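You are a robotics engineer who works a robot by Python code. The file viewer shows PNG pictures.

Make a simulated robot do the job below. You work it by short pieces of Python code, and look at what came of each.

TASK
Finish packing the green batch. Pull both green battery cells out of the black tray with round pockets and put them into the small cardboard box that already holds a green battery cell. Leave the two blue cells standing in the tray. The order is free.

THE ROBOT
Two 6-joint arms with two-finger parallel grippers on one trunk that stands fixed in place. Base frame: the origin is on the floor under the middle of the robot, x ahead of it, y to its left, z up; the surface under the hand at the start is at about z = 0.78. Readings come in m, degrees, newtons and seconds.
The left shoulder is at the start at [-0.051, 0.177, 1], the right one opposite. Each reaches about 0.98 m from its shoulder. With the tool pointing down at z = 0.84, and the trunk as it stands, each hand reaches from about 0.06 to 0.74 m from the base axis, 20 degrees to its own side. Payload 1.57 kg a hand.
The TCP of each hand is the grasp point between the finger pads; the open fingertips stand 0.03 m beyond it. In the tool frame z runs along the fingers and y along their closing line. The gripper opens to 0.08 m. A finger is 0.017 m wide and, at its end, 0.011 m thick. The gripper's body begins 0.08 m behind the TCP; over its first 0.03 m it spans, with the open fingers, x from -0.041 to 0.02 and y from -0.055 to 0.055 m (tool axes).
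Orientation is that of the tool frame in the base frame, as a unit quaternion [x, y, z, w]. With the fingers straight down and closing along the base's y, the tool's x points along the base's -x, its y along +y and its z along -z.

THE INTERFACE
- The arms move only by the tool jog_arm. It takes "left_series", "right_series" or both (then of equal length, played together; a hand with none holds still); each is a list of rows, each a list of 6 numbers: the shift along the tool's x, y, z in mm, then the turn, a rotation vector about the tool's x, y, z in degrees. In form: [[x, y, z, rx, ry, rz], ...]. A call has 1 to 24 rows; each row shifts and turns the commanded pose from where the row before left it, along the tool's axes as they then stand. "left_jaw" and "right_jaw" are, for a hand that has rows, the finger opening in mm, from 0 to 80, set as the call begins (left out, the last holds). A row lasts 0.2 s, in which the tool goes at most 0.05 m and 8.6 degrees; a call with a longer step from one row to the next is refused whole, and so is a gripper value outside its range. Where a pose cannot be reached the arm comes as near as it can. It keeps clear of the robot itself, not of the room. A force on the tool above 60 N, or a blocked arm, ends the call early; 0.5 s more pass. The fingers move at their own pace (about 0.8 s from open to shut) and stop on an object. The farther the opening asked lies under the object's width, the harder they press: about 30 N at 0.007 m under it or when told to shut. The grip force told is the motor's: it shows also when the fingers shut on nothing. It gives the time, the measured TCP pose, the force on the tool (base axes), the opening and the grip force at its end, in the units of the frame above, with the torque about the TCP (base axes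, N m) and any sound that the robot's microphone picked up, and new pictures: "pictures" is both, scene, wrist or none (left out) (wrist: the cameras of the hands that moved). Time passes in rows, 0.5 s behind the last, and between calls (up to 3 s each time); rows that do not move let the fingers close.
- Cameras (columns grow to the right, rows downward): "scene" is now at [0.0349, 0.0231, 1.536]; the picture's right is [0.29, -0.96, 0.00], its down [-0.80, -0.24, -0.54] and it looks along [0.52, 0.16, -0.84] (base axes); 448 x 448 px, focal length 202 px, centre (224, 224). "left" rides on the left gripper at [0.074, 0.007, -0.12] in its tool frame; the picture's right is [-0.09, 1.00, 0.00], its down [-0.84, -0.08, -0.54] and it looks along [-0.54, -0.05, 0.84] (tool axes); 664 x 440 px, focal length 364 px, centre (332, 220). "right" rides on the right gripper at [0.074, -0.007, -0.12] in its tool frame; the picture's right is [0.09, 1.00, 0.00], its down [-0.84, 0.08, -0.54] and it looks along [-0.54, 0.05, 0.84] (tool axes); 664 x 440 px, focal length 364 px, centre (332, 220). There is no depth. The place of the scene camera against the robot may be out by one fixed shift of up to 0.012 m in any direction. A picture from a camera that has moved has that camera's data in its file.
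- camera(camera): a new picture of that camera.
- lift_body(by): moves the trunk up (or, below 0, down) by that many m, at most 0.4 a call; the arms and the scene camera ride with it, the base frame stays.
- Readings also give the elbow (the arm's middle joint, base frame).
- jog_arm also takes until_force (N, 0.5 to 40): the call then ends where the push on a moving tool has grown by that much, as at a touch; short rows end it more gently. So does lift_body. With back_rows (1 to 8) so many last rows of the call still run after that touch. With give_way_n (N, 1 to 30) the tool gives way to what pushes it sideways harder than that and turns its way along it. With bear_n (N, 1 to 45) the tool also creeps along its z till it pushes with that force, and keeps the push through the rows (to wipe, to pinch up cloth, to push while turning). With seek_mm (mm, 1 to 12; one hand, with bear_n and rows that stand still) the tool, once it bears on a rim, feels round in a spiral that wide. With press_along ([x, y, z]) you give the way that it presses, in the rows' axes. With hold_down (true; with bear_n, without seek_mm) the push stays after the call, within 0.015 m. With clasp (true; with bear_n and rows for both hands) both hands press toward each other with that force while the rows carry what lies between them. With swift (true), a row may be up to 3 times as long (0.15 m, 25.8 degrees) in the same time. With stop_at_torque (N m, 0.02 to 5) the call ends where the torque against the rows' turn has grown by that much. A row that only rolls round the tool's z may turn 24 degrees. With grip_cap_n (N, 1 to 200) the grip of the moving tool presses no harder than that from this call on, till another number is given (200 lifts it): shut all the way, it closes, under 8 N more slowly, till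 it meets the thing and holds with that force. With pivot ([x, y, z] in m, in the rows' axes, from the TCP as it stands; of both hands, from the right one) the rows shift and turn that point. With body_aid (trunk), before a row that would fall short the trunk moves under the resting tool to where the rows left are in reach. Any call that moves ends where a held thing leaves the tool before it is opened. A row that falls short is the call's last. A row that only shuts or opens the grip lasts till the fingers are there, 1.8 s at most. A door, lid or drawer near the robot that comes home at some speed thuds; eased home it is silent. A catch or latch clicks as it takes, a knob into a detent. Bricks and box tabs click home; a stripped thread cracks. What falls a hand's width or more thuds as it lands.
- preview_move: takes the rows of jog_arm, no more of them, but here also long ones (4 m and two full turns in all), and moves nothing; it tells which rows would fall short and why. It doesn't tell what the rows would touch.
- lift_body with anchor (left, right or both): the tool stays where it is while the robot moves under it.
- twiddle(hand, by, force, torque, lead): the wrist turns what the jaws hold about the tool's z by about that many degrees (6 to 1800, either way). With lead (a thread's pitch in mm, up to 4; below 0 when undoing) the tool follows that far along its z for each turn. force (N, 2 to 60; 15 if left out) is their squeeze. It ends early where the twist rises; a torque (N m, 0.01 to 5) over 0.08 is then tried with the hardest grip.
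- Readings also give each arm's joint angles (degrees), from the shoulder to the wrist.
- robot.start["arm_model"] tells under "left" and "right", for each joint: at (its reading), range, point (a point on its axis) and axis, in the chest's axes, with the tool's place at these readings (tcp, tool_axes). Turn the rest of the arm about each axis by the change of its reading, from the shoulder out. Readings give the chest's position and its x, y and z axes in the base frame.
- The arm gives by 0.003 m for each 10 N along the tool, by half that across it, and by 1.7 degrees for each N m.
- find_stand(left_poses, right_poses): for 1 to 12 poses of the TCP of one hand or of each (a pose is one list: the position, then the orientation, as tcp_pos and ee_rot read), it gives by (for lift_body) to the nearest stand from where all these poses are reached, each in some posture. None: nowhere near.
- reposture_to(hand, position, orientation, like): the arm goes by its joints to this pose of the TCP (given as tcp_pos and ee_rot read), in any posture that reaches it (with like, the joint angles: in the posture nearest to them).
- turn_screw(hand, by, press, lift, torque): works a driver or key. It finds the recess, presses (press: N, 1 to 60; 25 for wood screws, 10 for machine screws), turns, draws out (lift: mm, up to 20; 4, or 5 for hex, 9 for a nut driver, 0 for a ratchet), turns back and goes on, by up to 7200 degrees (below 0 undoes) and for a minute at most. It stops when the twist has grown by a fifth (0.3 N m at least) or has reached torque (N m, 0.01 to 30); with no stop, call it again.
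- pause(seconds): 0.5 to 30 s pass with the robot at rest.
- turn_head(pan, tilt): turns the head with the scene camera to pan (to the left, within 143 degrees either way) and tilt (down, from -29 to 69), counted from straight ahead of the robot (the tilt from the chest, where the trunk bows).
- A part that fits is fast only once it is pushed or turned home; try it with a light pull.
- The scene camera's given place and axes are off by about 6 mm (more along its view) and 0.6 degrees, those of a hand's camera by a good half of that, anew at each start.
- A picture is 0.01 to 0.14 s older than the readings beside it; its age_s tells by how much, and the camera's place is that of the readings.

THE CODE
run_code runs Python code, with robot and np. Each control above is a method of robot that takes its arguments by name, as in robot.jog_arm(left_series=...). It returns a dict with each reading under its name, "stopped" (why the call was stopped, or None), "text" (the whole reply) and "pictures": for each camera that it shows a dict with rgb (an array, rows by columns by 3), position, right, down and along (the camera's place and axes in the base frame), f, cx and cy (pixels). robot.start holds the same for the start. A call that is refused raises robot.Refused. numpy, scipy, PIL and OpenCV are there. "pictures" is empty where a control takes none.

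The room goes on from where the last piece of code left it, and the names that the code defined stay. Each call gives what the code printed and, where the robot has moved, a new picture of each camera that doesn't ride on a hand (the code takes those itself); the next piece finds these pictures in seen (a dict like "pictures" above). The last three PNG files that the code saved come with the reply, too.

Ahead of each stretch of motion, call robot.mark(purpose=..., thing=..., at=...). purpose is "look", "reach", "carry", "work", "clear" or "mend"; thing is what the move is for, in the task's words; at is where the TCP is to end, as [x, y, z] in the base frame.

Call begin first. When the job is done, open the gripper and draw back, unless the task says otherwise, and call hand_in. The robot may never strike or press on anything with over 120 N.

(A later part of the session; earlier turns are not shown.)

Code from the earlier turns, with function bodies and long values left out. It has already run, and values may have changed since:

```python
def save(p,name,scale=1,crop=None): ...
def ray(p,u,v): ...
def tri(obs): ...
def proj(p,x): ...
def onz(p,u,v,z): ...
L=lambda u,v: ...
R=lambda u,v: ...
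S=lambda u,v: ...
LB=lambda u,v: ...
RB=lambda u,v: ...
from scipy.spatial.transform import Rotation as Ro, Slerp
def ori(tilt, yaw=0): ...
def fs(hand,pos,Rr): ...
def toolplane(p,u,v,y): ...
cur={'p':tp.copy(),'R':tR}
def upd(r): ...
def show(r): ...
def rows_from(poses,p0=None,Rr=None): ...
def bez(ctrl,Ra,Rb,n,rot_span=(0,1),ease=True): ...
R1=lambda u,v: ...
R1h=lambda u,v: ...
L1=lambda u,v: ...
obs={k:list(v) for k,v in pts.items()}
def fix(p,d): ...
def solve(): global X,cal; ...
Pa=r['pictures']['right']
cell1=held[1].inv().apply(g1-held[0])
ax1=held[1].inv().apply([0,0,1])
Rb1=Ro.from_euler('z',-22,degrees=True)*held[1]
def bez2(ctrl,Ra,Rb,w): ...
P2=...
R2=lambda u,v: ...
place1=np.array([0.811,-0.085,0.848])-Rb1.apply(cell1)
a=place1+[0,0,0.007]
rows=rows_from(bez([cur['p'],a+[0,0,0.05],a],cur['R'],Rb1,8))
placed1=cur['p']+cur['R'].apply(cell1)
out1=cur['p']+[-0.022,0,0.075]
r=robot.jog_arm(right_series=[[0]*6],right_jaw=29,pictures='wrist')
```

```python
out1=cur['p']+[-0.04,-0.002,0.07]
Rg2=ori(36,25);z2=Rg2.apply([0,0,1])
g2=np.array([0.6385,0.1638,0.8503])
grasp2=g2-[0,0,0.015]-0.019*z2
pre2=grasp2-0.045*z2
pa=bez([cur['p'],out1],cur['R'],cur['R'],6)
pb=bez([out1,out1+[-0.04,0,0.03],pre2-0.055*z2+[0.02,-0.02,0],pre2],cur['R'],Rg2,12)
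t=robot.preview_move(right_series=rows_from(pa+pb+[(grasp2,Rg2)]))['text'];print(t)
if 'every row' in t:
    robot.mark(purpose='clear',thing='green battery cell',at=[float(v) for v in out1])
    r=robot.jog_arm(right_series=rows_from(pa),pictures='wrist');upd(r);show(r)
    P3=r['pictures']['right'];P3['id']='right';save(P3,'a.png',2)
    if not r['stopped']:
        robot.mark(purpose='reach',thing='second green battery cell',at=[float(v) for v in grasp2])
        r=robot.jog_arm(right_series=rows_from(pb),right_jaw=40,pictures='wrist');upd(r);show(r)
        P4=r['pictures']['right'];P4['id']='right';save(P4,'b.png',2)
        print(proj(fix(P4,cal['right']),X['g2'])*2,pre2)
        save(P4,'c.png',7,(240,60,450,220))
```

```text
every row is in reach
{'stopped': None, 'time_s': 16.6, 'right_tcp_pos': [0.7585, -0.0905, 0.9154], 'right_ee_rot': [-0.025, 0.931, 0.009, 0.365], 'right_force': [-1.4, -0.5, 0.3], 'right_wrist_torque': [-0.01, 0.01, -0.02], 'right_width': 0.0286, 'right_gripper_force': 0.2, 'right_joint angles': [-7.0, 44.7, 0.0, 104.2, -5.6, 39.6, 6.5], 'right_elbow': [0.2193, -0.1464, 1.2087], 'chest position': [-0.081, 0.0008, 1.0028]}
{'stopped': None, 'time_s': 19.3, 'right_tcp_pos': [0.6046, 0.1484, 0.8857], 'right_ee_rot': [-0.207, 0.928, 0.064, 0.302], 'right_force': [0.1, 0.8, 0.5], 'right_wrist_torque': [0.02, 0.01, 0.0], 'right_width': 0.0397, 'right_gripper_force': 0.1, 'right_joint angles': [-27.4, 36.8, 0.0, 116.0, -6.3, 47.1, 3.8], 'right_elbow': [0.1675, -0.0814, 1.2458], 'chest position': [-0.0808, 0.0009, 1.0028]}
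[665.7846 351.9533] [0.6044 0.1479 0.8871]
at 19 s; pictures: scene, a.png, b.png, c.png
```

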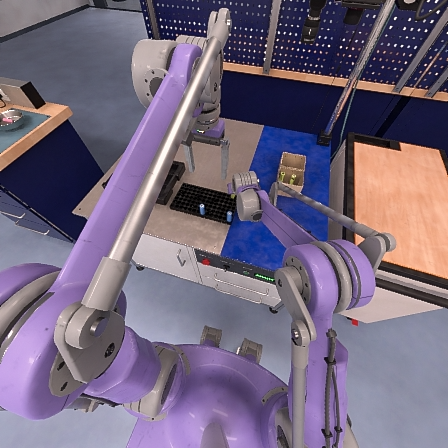

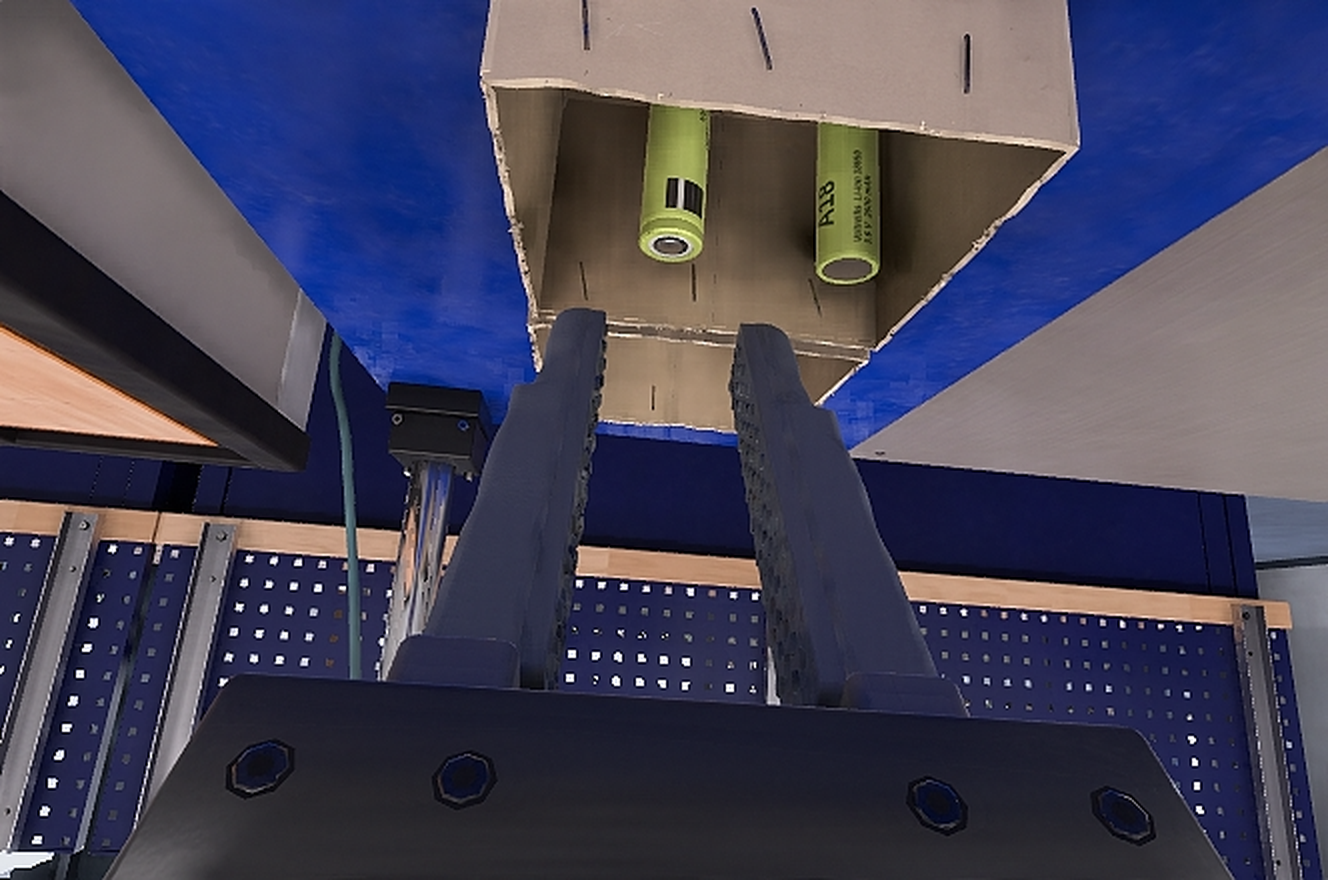

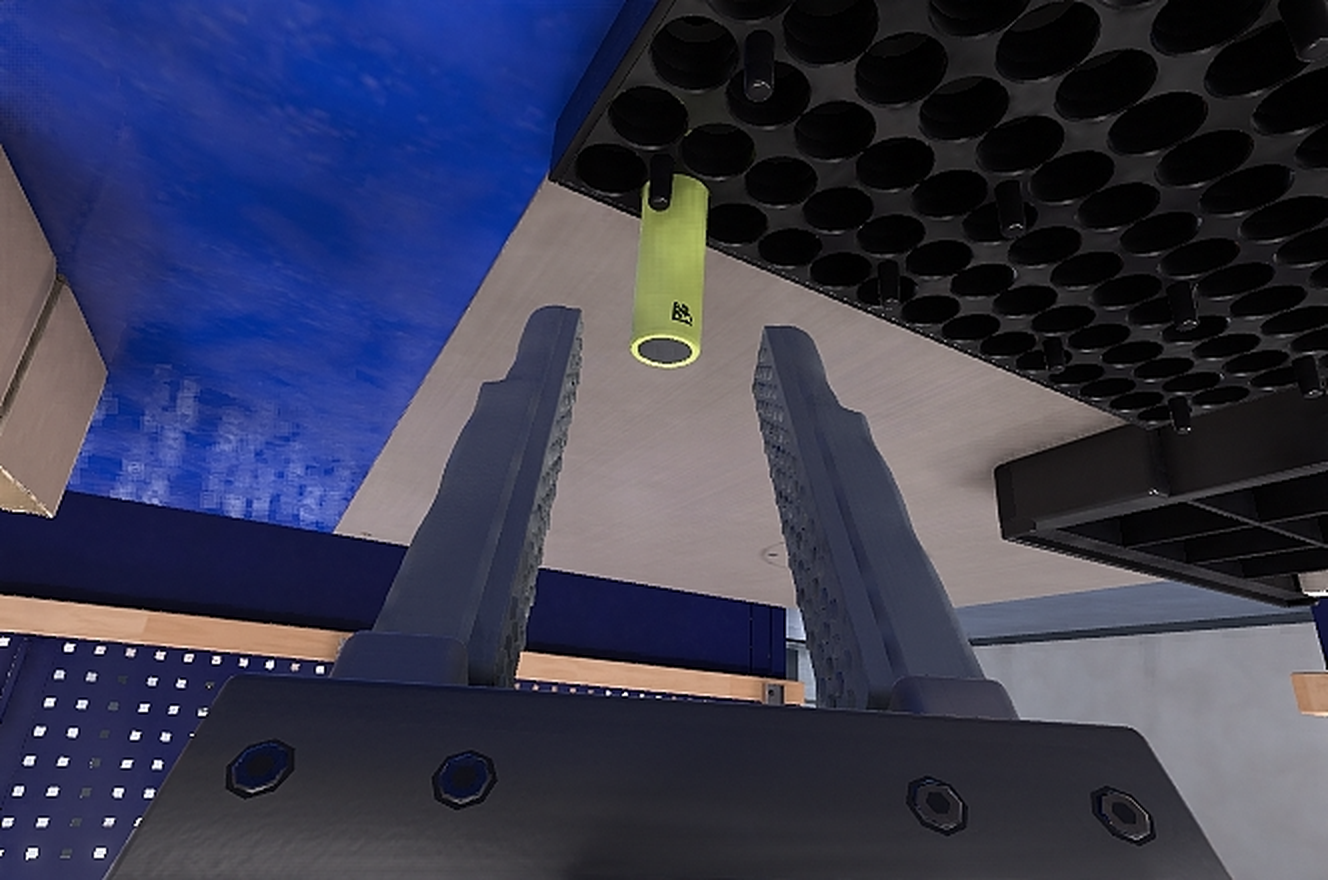

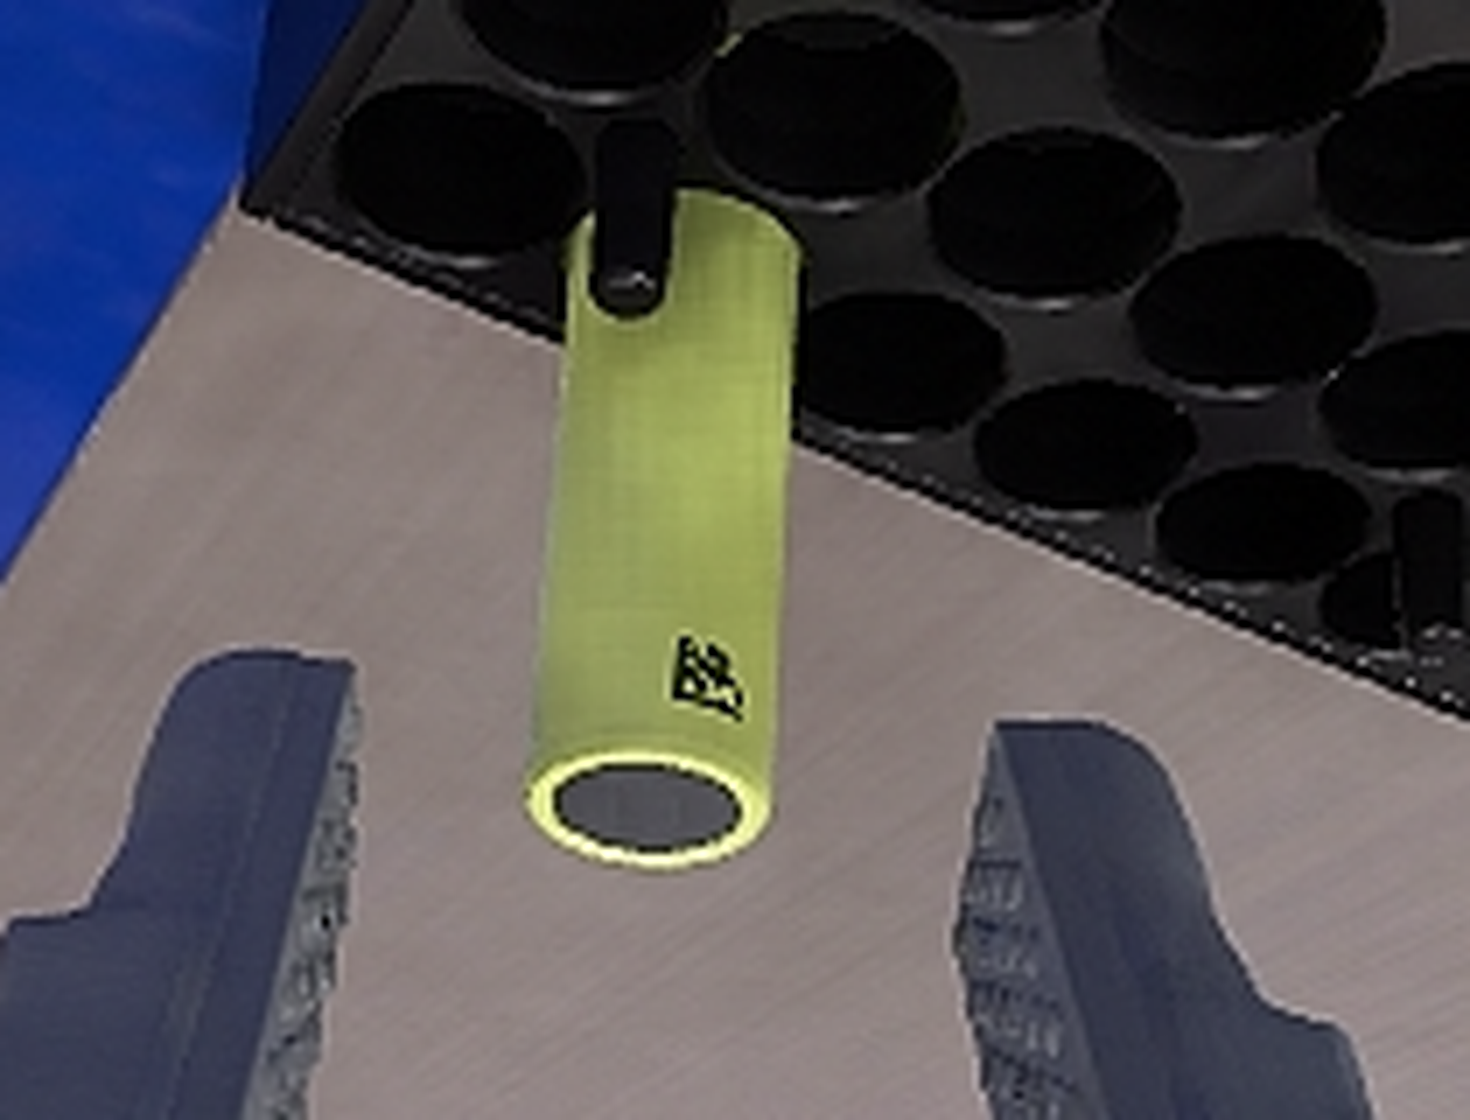

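```python
robot.mark(purpose='reach',thing='second green battery cell',at=[float(v) for v in grasp2])
r=robot.jog_arm(right_series=rows_from(bez([cur['p'],grasp2],cur['R'],Rg2,6)),pictures='wrist');upd(r);show(r)
P5=r['pictures']['right'];P5['id']='right';save(P5,'a.png',2)
print(grasp2,proj(fix(P5,cal['right']),X['g2'])*2,cur['R'].inv().apply(g2-cur['p']))
```

```text
{'stopped': None, 'time_s': 20.8, 'right_tcp_pos': [0.6277, 0.1584, 0.8495], 'right_ee_rot': [-0.205, 0.928, 0.068, 0.303], 'right_force': [0.1, 0.8, -0.6], 'right_wrist_torque': [0.0, 0.02, 0.0], 'right_width': 0.0397, 'right_gripper_force': 0.0, 'right_joint angles': [-26.9, 43.8, 0.0, 116.8, -5.3, 47.0, 3.0], 'right_elbow': [0.1897, -0.0687, 1.2179], 'chest position': [-0.0809, 0.0008, 1.0028]}
[0.6284 0.1591 0.8507] [663.4709 437.3176] [-0.0102  0.0003  0.0065]
at 21 s; pictures: scene, a.png
```

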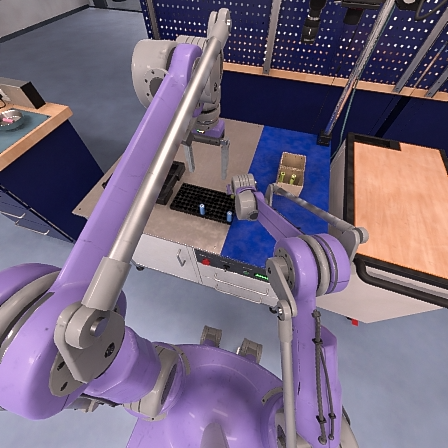

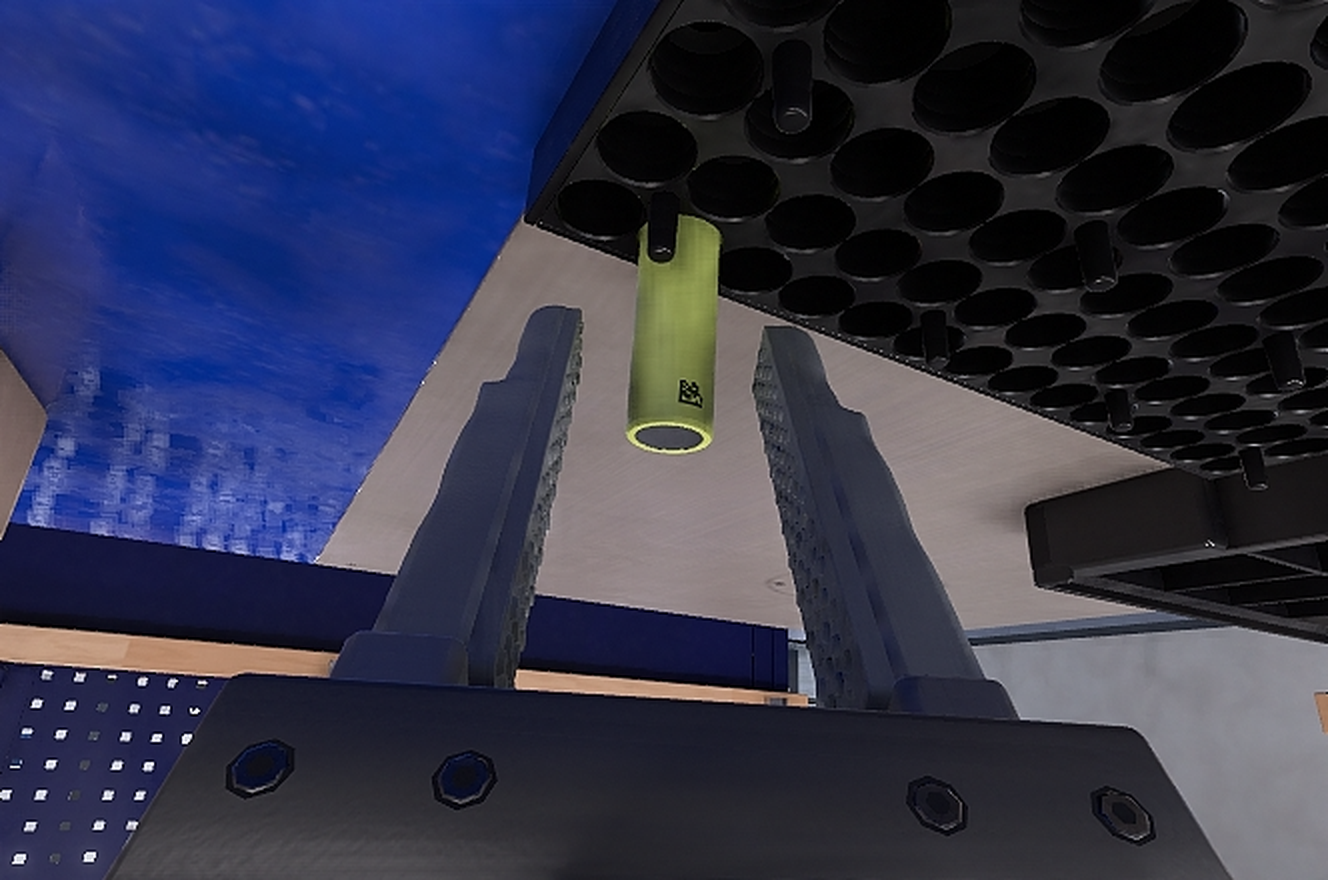

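```python
r=robot.jog_arm(right_series=[[0]*6],right_jaw=0);upd(r);show(r)
held2=(cur['p'].copy(),cur['R'])
if 0.013<r['right_width']<0.022:
    robot.mark(purpose='work',thing='second green battery cell',at=[float(v) for v in held2[0]+[0,0,0.025]])
    r=robot.jog_arm(right_series=rows_from(bez([cur['p'],cur['p']+[0,0,0.025]],cur['R'],cur['R'],6,ease=False)),until_force=6,pictures='wrist');upd(r);show(r)
    Pc=r['pictures']['right'];save(Pc,'b.png',2)
    print(proj(fix(Pc,cal['right']),X['traycorner'])*2)
c3=fix(P3,cal['right'])
print('placed',onz(c3,671/2,244/2,0.8495),'E',onz(c3,847/2,268/2,0.8495),'nr',onz(c3,483/2,80/2,0.863),'nl',onz(c3,1078/2,148/2,0.863))
```

```text
{'stopped': None, 'time_s': 21.6, 'right_tcp_pos': [0.6276, 0.1583, 0.8495], 'right_ee_rot': [-0.205, 0.928, 0.068, 0.303], 'right_force': [0.1, -0.4, 0.3], 'right_mean force': [-0.12, 0.46, 0.05], 'right_wrist_torque': [0.01, 0.04, 0.05], 'right_width': 0.0171, 'right_gripper_force': 30.2, 'right_joint angles': [-26.9, 43.8, 0.0, 116.8, -5.3, 47.0, 3.0], 'right_elbow': [0.1897, -0.0687, 1.2179], 'chest position': [-0.0809, 0.0008, 1.0028]}
{'stopped': None, 'time_s': 23.2, 'right_tcp_pos': [0.6291, 0.1591, 0.8752], 'right_ee_rot': [-0.205, 0.928, 0.068, 0.303], 'right_force': [0.9, 0.6, 0.0], 'right_wrist_torque': [0.0, 0.0, 0.0], 'right_width': 0.0165, 'right_gripper_force': 29.9, 'right_joint angles': [-27.1, 41.5, 0.0, 113.7, -5.4, 47.0, 3.3], 'right_elbow': [0.1829, -0.0727, 1.227], 'chest position': [-0.081, 0.0008, 1.0028]}
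[533.3086 132.4842]
placed [ 0.8096 -0.0889  0.8495] E [ 0.8111 -0.0358  0.8495] nr [ 0.7374 -0.1319  0.863 ] nl [ 0.7333 -0.019   0.863 ]
at 23 s; pictures: scene, b.png
```

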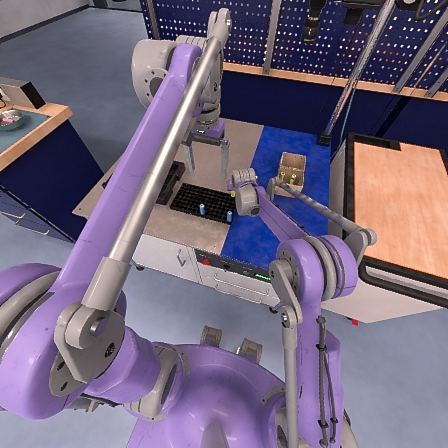

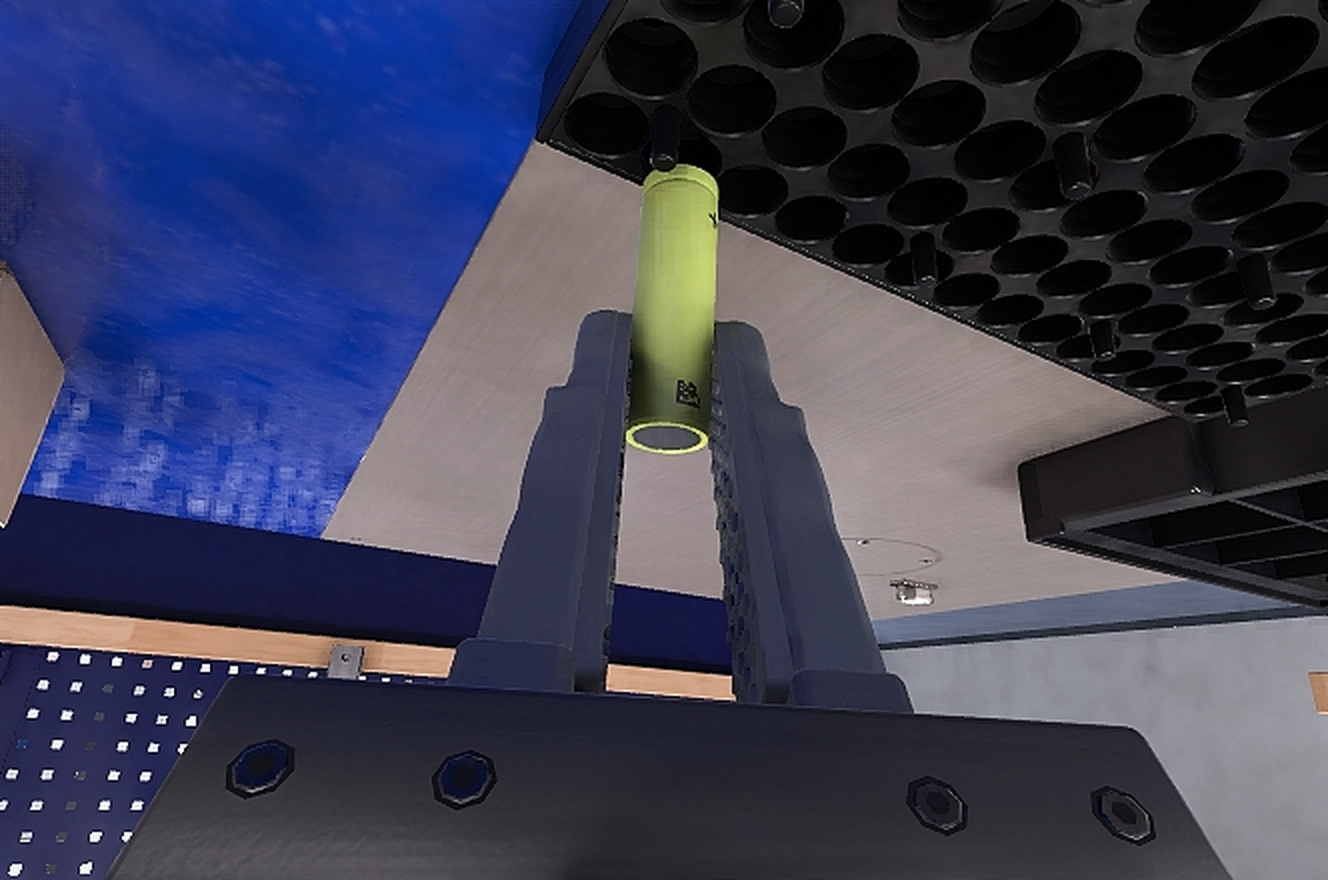

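```python
cell2=held2[1].inv().apply(g2-held2[0]);cell2[1]=0;ax2=held2[1].inv().apply([0,0,1])
Rb2=Ro.from_euler('z',-22,degrees=True)*held2[1]
place2=np.array([0.7825,-0.086,0.8483])-Rb2.apply(cell2)
over2=place2+[-0.003,0,0.092]
p0=cur['p']
up=[(p0+[0,0,z],held2[1]) for z in (0.006,0.016)]
ctrl=[p0+[0,0,0.016],p0+[0,0,0.08],[0.65,0.03,0.975],[0.725,-0.08,0.97],over2]
path=up+bez2(ctrl,held2[1],Rb2,[15,20,26,32,36,38,38,36,32,27,21,14,7])
rows=rows_from(path)
for (q,_),w in zip(path,rows): print(q,np.linalg.norm(w[:3]).round())
t=robot.preview_move(right_series=rows_from(path+[(place2,Rb2)]))['text'];print(t)
if 'every row' in t:
    robot.mark(purpose='carry',thing='second green battery cell',at=[float(v) for v in place2])
    r=robot.jog_arm(right_series=rows,pictures='wrist');upd(r);show(r)
    P6=r['pictures']['right'];save(P6,'r.png',2)
    for k in ['boxcell','box_nl','box_fl','box_fr']: print(k,proj(fix(P6,cal['right']),X[k])*2)
    print(proj(fix(P6,cal['right']),placed1)*2,place2)
```

```text
[0.6291 0.1591 0.8812] 6.0
[0.6291 0.1591 0.8912] 10.0
[0.6295 0.1566 0.9052] 14.0
[0.6316 0.1467 0.9208] 19.0
[0.6363 0.1276 0.9356] 25.0
[0.6443 0.1008 0.9475] 30.0
[0.6554 0.0694 0.9561] 34.0
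[0.669  0.0369 0.9612] 36.0
[0.685  0.0044 0.9634] 36.0
[ 0.7021 -0.0247  0.9629] 34.0
[ 0.7197 -0.0493  0.96  ] 30.0
[ 0.7368 -0.0682  0.955 ] 26.0
[ 0.7512 -0.0798  0.949 ] 19.0
[ 0.7621 -0.0853  0.943 ] 14.0
[ 0.7673 -0.0866  0.9395] 6.0
every row is in reach
{'stopped': None, 'time_s': 26.6, 'right_tcp_pos': [0.7694, -0.0868, 0.9408], 'right_ee_rot': [-0.027, 0.951, 0.008, 0.308], 'right_force': [-0.1, 0.8, 0.5], 'right_wrist_torque': [-0.02, 0.02, -0.01], 'right_width': 0.0165, 'right_gripper_force': 29.8, 'right_joint angles': [-7.1, 48.5, 0.0, 92.7, -4.2, 46.5, 5.4], 'right_elbow': [0.2297, -0.1434, 1.1913], 'chest position': [-0.0809, 0.0008, 1.0028]}
boxcell [836.3618 209.3199]
box_nl [1055.0181   24.5438]
box_fl [866.2141 298.4355]
box_fr [529.7939 263.7067]
[666.8706 190.837 ] [ 0.7703 -0.0866  0.8475]
at 27 s; pictures: scene, r.png
```

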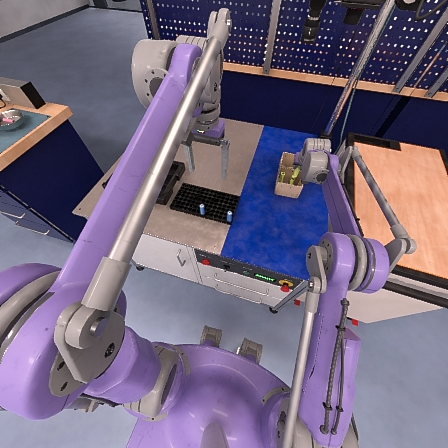

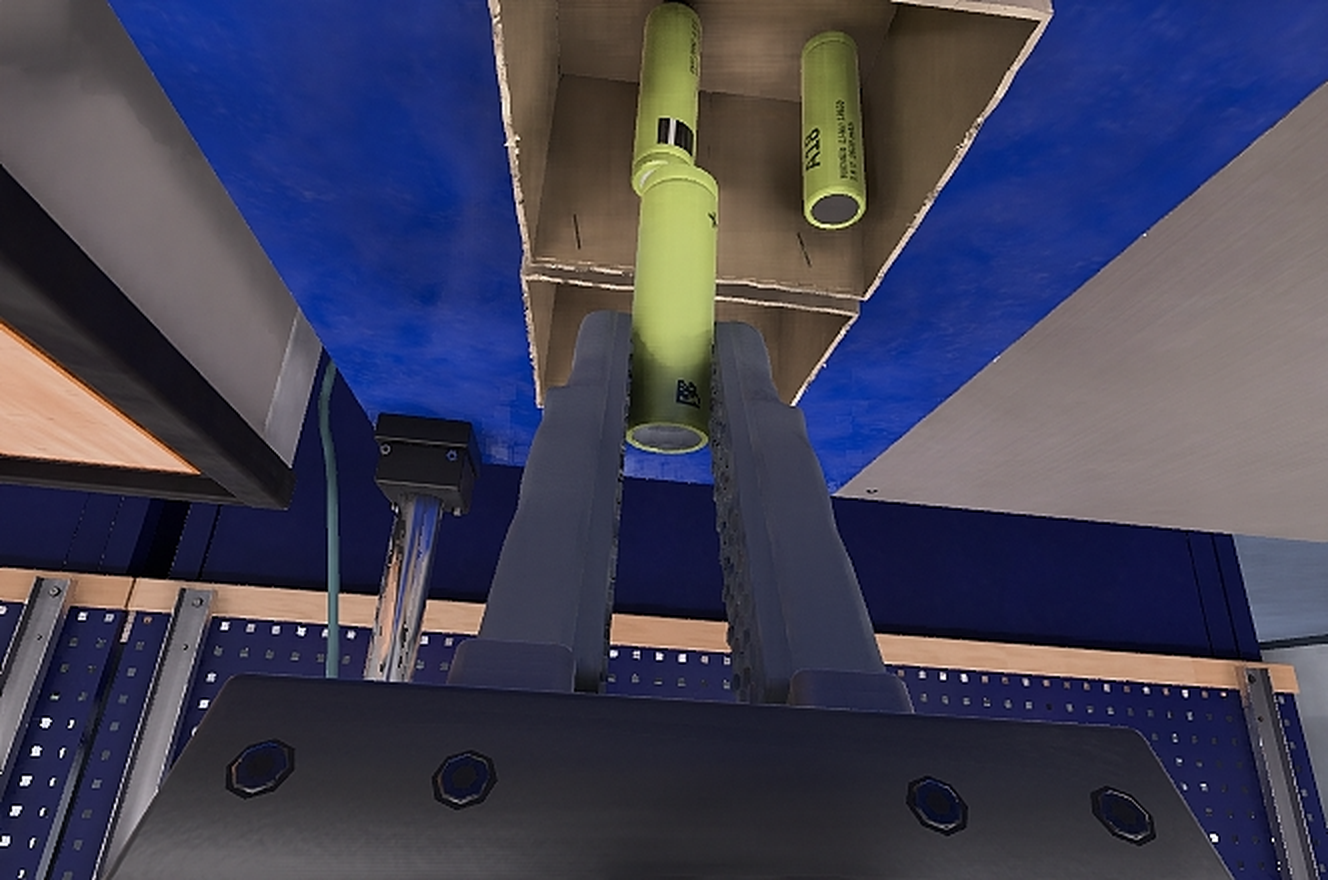

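```python
c6=fix(P6,cal['right'])
print('placed',onz(c6,664/2,178/2,0.8495),'E',onz(c6,834/2,208/2,0.8495),'nl',onz(c6,1053/2,12/2,0.863))
print(tri([(c6,332,89),(c3,671/2,122)]),tri([(c6,417,104),(c3,847/2,134)]))
top=cur['p']+cur['R'].apply(cell2);print(top,proj(c6,top)*2,proj(c6,top+[-0.009,0,-0.064])*2, proj(c6,top+[0,0.0092,0])*2-proj(c6,top-[0,0.0092,0])*2)
save(P6,'r.png',6,(280,0,450,240))
pl=robot.camera(camera='left')['pictures']['left'];save(pl,'l.png',8,(150,245,280,385))
```

```text
placed [ 0.8045 -0.0884  0.8495] E [ 0.8074 -0.0364  0.8495] nl [ 0.7292 -0.0201  0.863 ]
(array([ 0.7956, -0.0896,  0.8576]), [np.float64(0.000513423997766294), np.float64(0.0005134239977662851)]) (array([ 0.8008, -0.0393,  0.8554]), [np.float64(0.00035481900421930023), np.float64(0.00035481900421920217)])
[ 0.7816 -0.0861  0.9415] [665.1975 444.5142] [684.863 178.55 ] [85.2358  8.4648]
at 27 s; pictures: r.png, l.png
```

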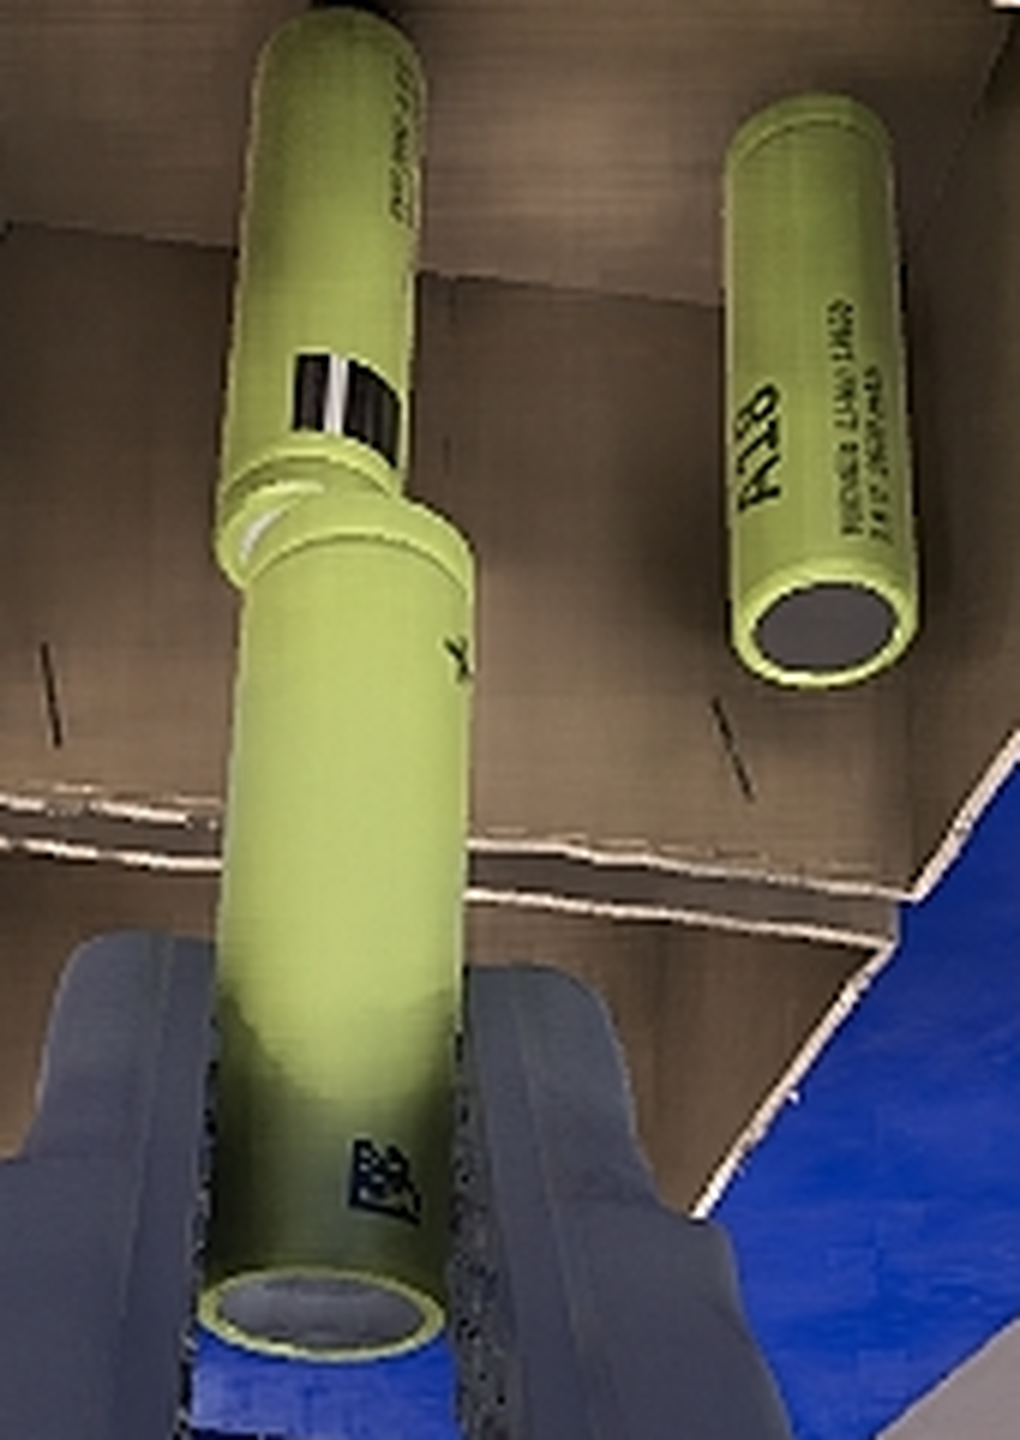

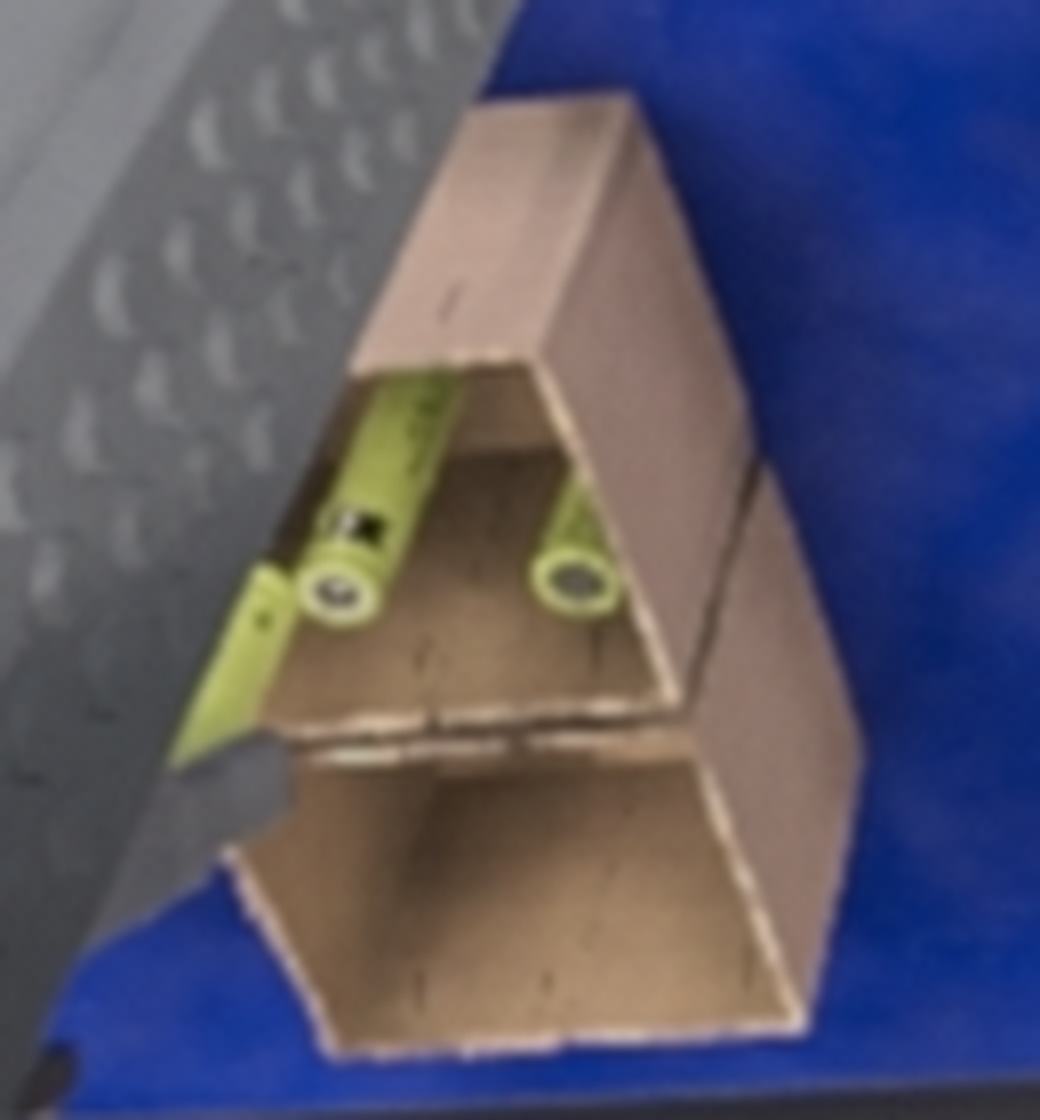

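```python
place2=np.array([0.7675,-0.0865,0.8475])
robot.mark(purpose='carry',thing='second green battery cell',at=[float(v) for v in place2])
a=place2+[0,0,0.007]
rows=rows_from(bez([cur['p'],a+[0,0,0.07],a],cur['R'],Rb2,8))
r=robot.jog_arm(right_series=rows,pictures='wrist');upd(r);show(r)
save(r['pictures']['right'],'a.png',2)
if np.linalg.norm(r['right_force'])<3:
    r=robot.jog_arm(right_series=rows_from(bez([cur['p'],cur['p']-[0,0,0.012]],cur['R'],cur['R'],9,ease=False)),until_force=2.5,pictures='wrist');upd(r);show(r)
    save(r['pictures']['right'],'b.png',2)
print(cur['R'].apply(ax2))
pl=robot.camera(camera='left')['pictures']['left'];save(pl,'l.png',8,(150,245,280,385))
```

```text
{'stopped': None, 'time_s': 28.8, 'right_tcp_pos': [0.7658, -0.0857, 0.8532], 'right_ee_rot': [-0.023, 0.95, 0.008, 0.312], 'right_force': [0.1, 0.7, -0.3], 'right_wrist_torque': [-0.03, 0.02, 0.01], 'right_width': 0.0165, 'right_gripper_force': 30.8, 'right_joint angles': [-7.1, 53.1, 0.0, 105.1, -4.5, 45.9, 6.0], 'right_elbow': [0.246, -0.1404, 1.1664], 'chest position': [-0.0808, 0.0008, 1.0028]}
{'stopped': "stopped in row 6 (right hand): the force on the tool changed by as much as was asked; the commanded pose now lies on the row's line, as far along as the tool got", 'time_s': 30.5, 'right_tcp_pos': [0.766, -0.0868, 0.8492], 'right_ee_rot': [-0.023, 0.95, 0.009, 0.313], 'right_force': [-0.3, -0.1, 0.9], 'right_wrist_torque': [0.01, -0.03, 0.05], 'right_width': 0.0165, 'right_gripper_force': 30.4, 'right_joint angles': [-7.1, 53.6, 0.0, 105.6, -4.5, 45.9, 6.0], 'right_elbow': [0.2468, -0.1423, 1.1643], 'chest position': [-0.081, 0.0008, 1.0028]}
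[-0.0049 -0.001   1.    ]
at 31 s; pictures: scene, a.png, b.png, l.png
```

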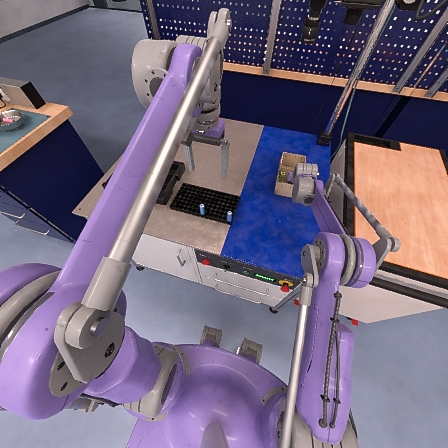

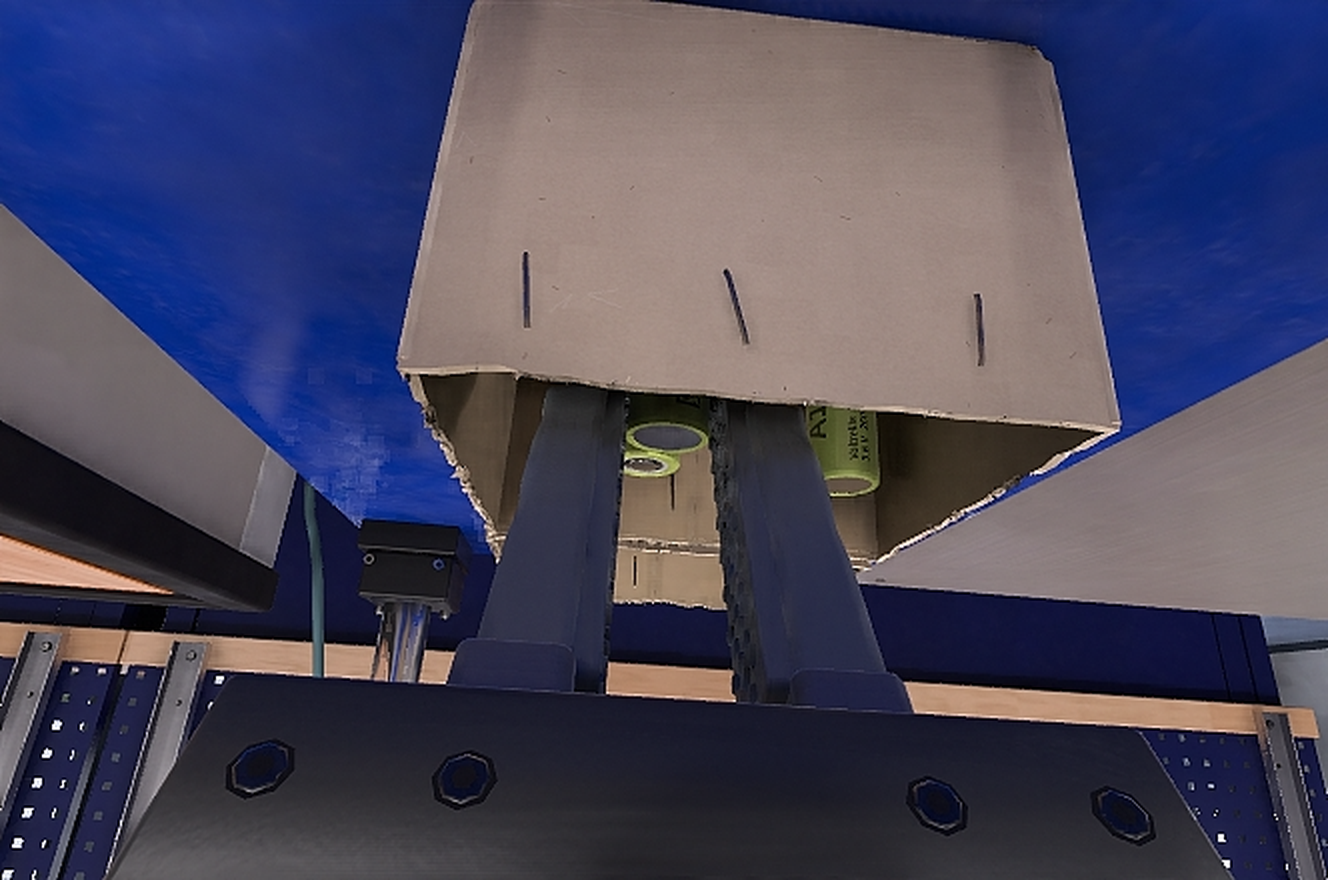

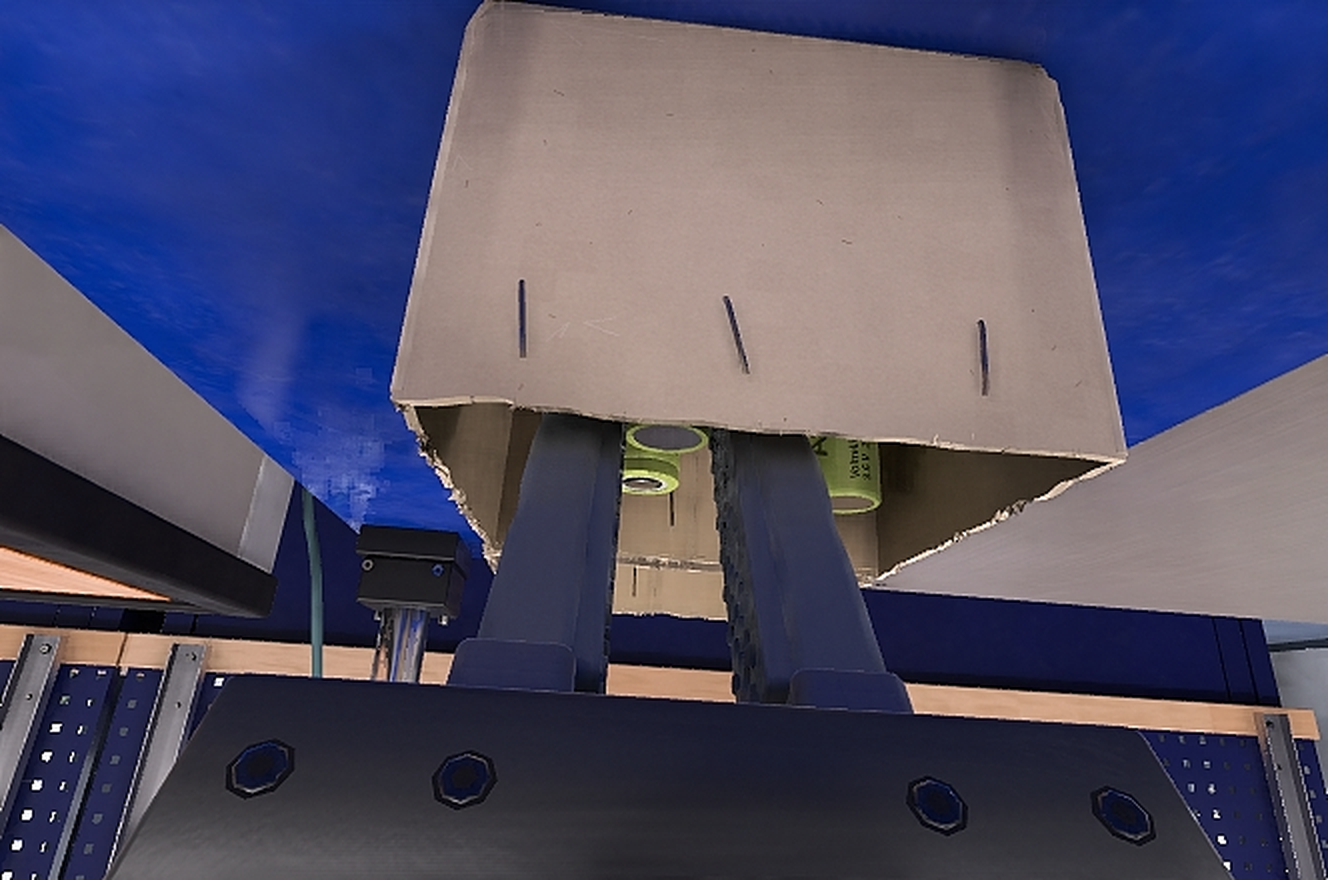

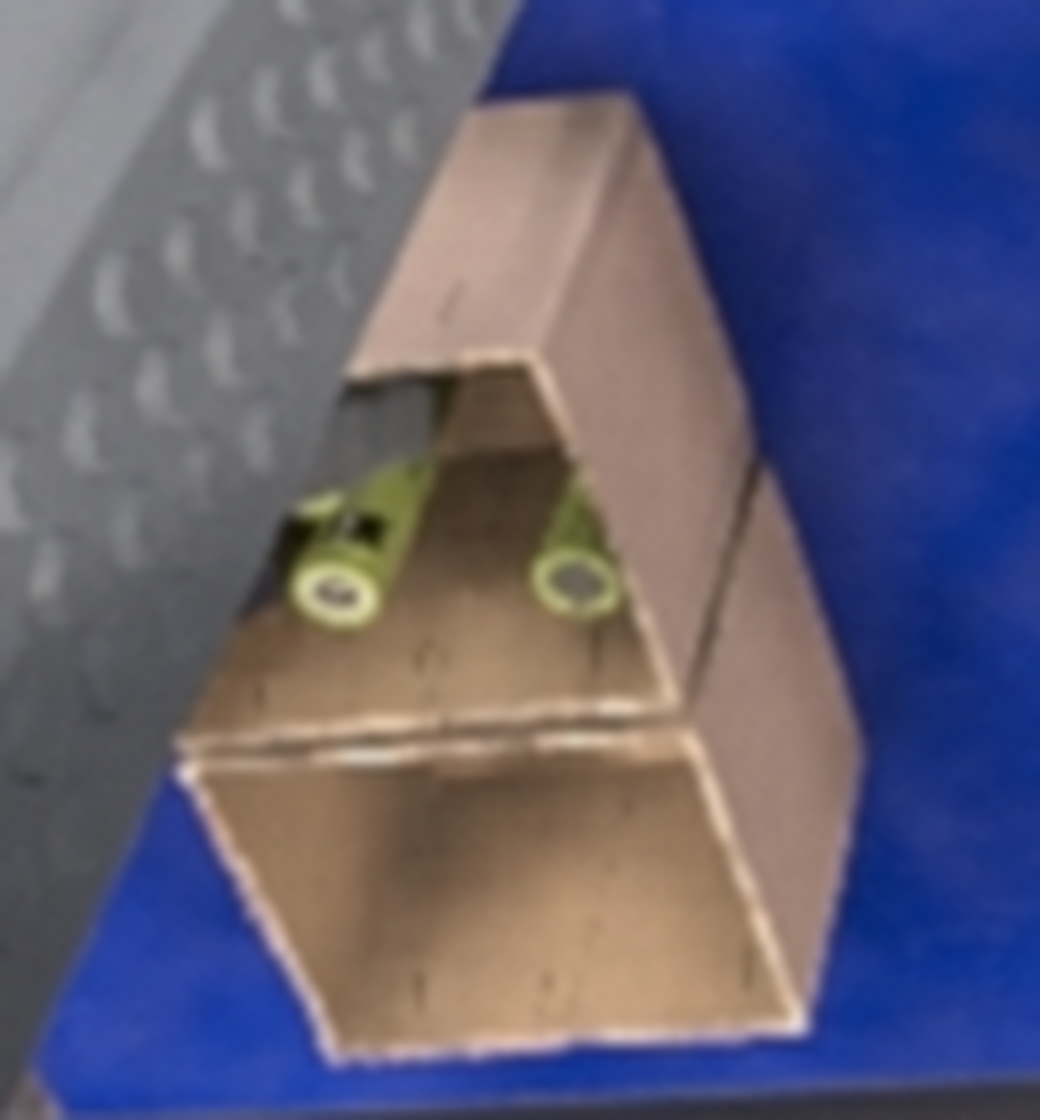

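```python
c7=fix(r['pictures']['right'],cal['right'])
def onx(p,u,v,x):
    o,d=ray(p,u,v);return o+d*(x-o[0])/d[0]
print(onx(c7,643/2,482/2,0.809),onx(c7,667/2,437/2,0.777),onx(c7,848/2,503/2,0.809))
rim=onx(c7,590/2,417/2,0.736);print(rim,cur['R'].inv().apply(rim-cur['p']))
```

```text
[ 0.809  -0.089   0.8493] [ 0.777  -0.0869  0.8493] [ 0.809  -0.0358  0.8501]
[ 0.736  -0.1029  0.8637] [ 0.0161 -0.0146 -0.03  ]
at 31 s; pictures: none, as the robot has not moved
```

```python
end=cur['p']+[-0.075,-0.004,0.14]
robot.mark(purpose='clear',thing='second green battery cell',at=[float(v) for v in end])
r=robot.jog_arm(right_series=[[0]*6],right_jaw=29,pictures='wrist');upd(r);show(r)
path=bez([cur['p'],cur['p']+[-0.02,-0.001,0.08],end],cur['R'],cur['R'],9)
r=robot.jog_arm(right_series=rows_from(path[:5]));upd(r);show(r)
r=robot.jog_arm(right_series=rows_from(path[5:]),right_jaw=80,pictures='both');upd(r);show(r)
save(r['pictures']['right'],'r.png',2);save(r['pictures']['scene'],'s.png',5,(150,120,340,270))
pl=robot.camera(camera='left')['pictures']['left'];save(pl,'l.png',3,(130,80,540,390))
```

```text
{'stopped': None, 'time_s': 31.1, 'right_tcp_pos': [0.766, -0.0868, 0.8492], 'right_ee_rot': [-0.023, 0.95, 0.009, 0.313], 'right_force': [-0.1, 0.1, 0.0], 'right_mean force': [0.39, 0.1, 0.08], 'right_wrist_torque': [0.01, 0.0, 0.01], 'right_width': 0.0285, 'right_gripper_force': 0.1, 'right_joint angles': [-7.1, 53.6, 0.0, 105.6, -4.5, 45.9, 6.0], 'right_elbow': [0.2468, -0.1423, 1.1643], 'chest position': [-0.0809, 0.0008, 1.0028]}
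{'stopped': None, 'time_s': 32.6, 'right_tcp_pos': [0.7301, -0.0866, 0.935], 'right_ee_rot': [-0.023, 0.95, 0.009, 0.313], 'right_force': [0.2, 0.1, -0.2], 'right_wrist_torque': [-0.01, 0.02, 0.01], 'right_width': 0.0285, 'right_gripper_force': 0.0, 'right_joint angles': [-7.5, 40.7, 0.0, 100.9, -4.9, 46.0, 6.6], 'right_elbow': [0.2054, -0.1492, 1.2303], 'chest position': [-0.0809, 0.0009, 1.0028]}
{'stopped': None, 'time_s': 33.8, 'right_tcp_pos': [0.6917, -0.0918, 0.9886], 'right_ee_rot': [-0.023, 0.95, 0.009, 0.313], 'right_force': [0.0, -0.4, 0.3], 'right_wrist_torque': [-0.02, -0.02, -0.01], 'right_width': 0.0797, 'right_gripper_force': 0.0, 'right_joint angles': [-7.6, 30.7, 0.0, 98.4, -5.1, 46.0, 6.8], 'right_elbow': [0.1631, -0.1505, 1.2679], 'chest position': [-0.0809, 0.0008, 1.0028]}
at 34 s; pictures: scene, r.png, s.png, l.png
```

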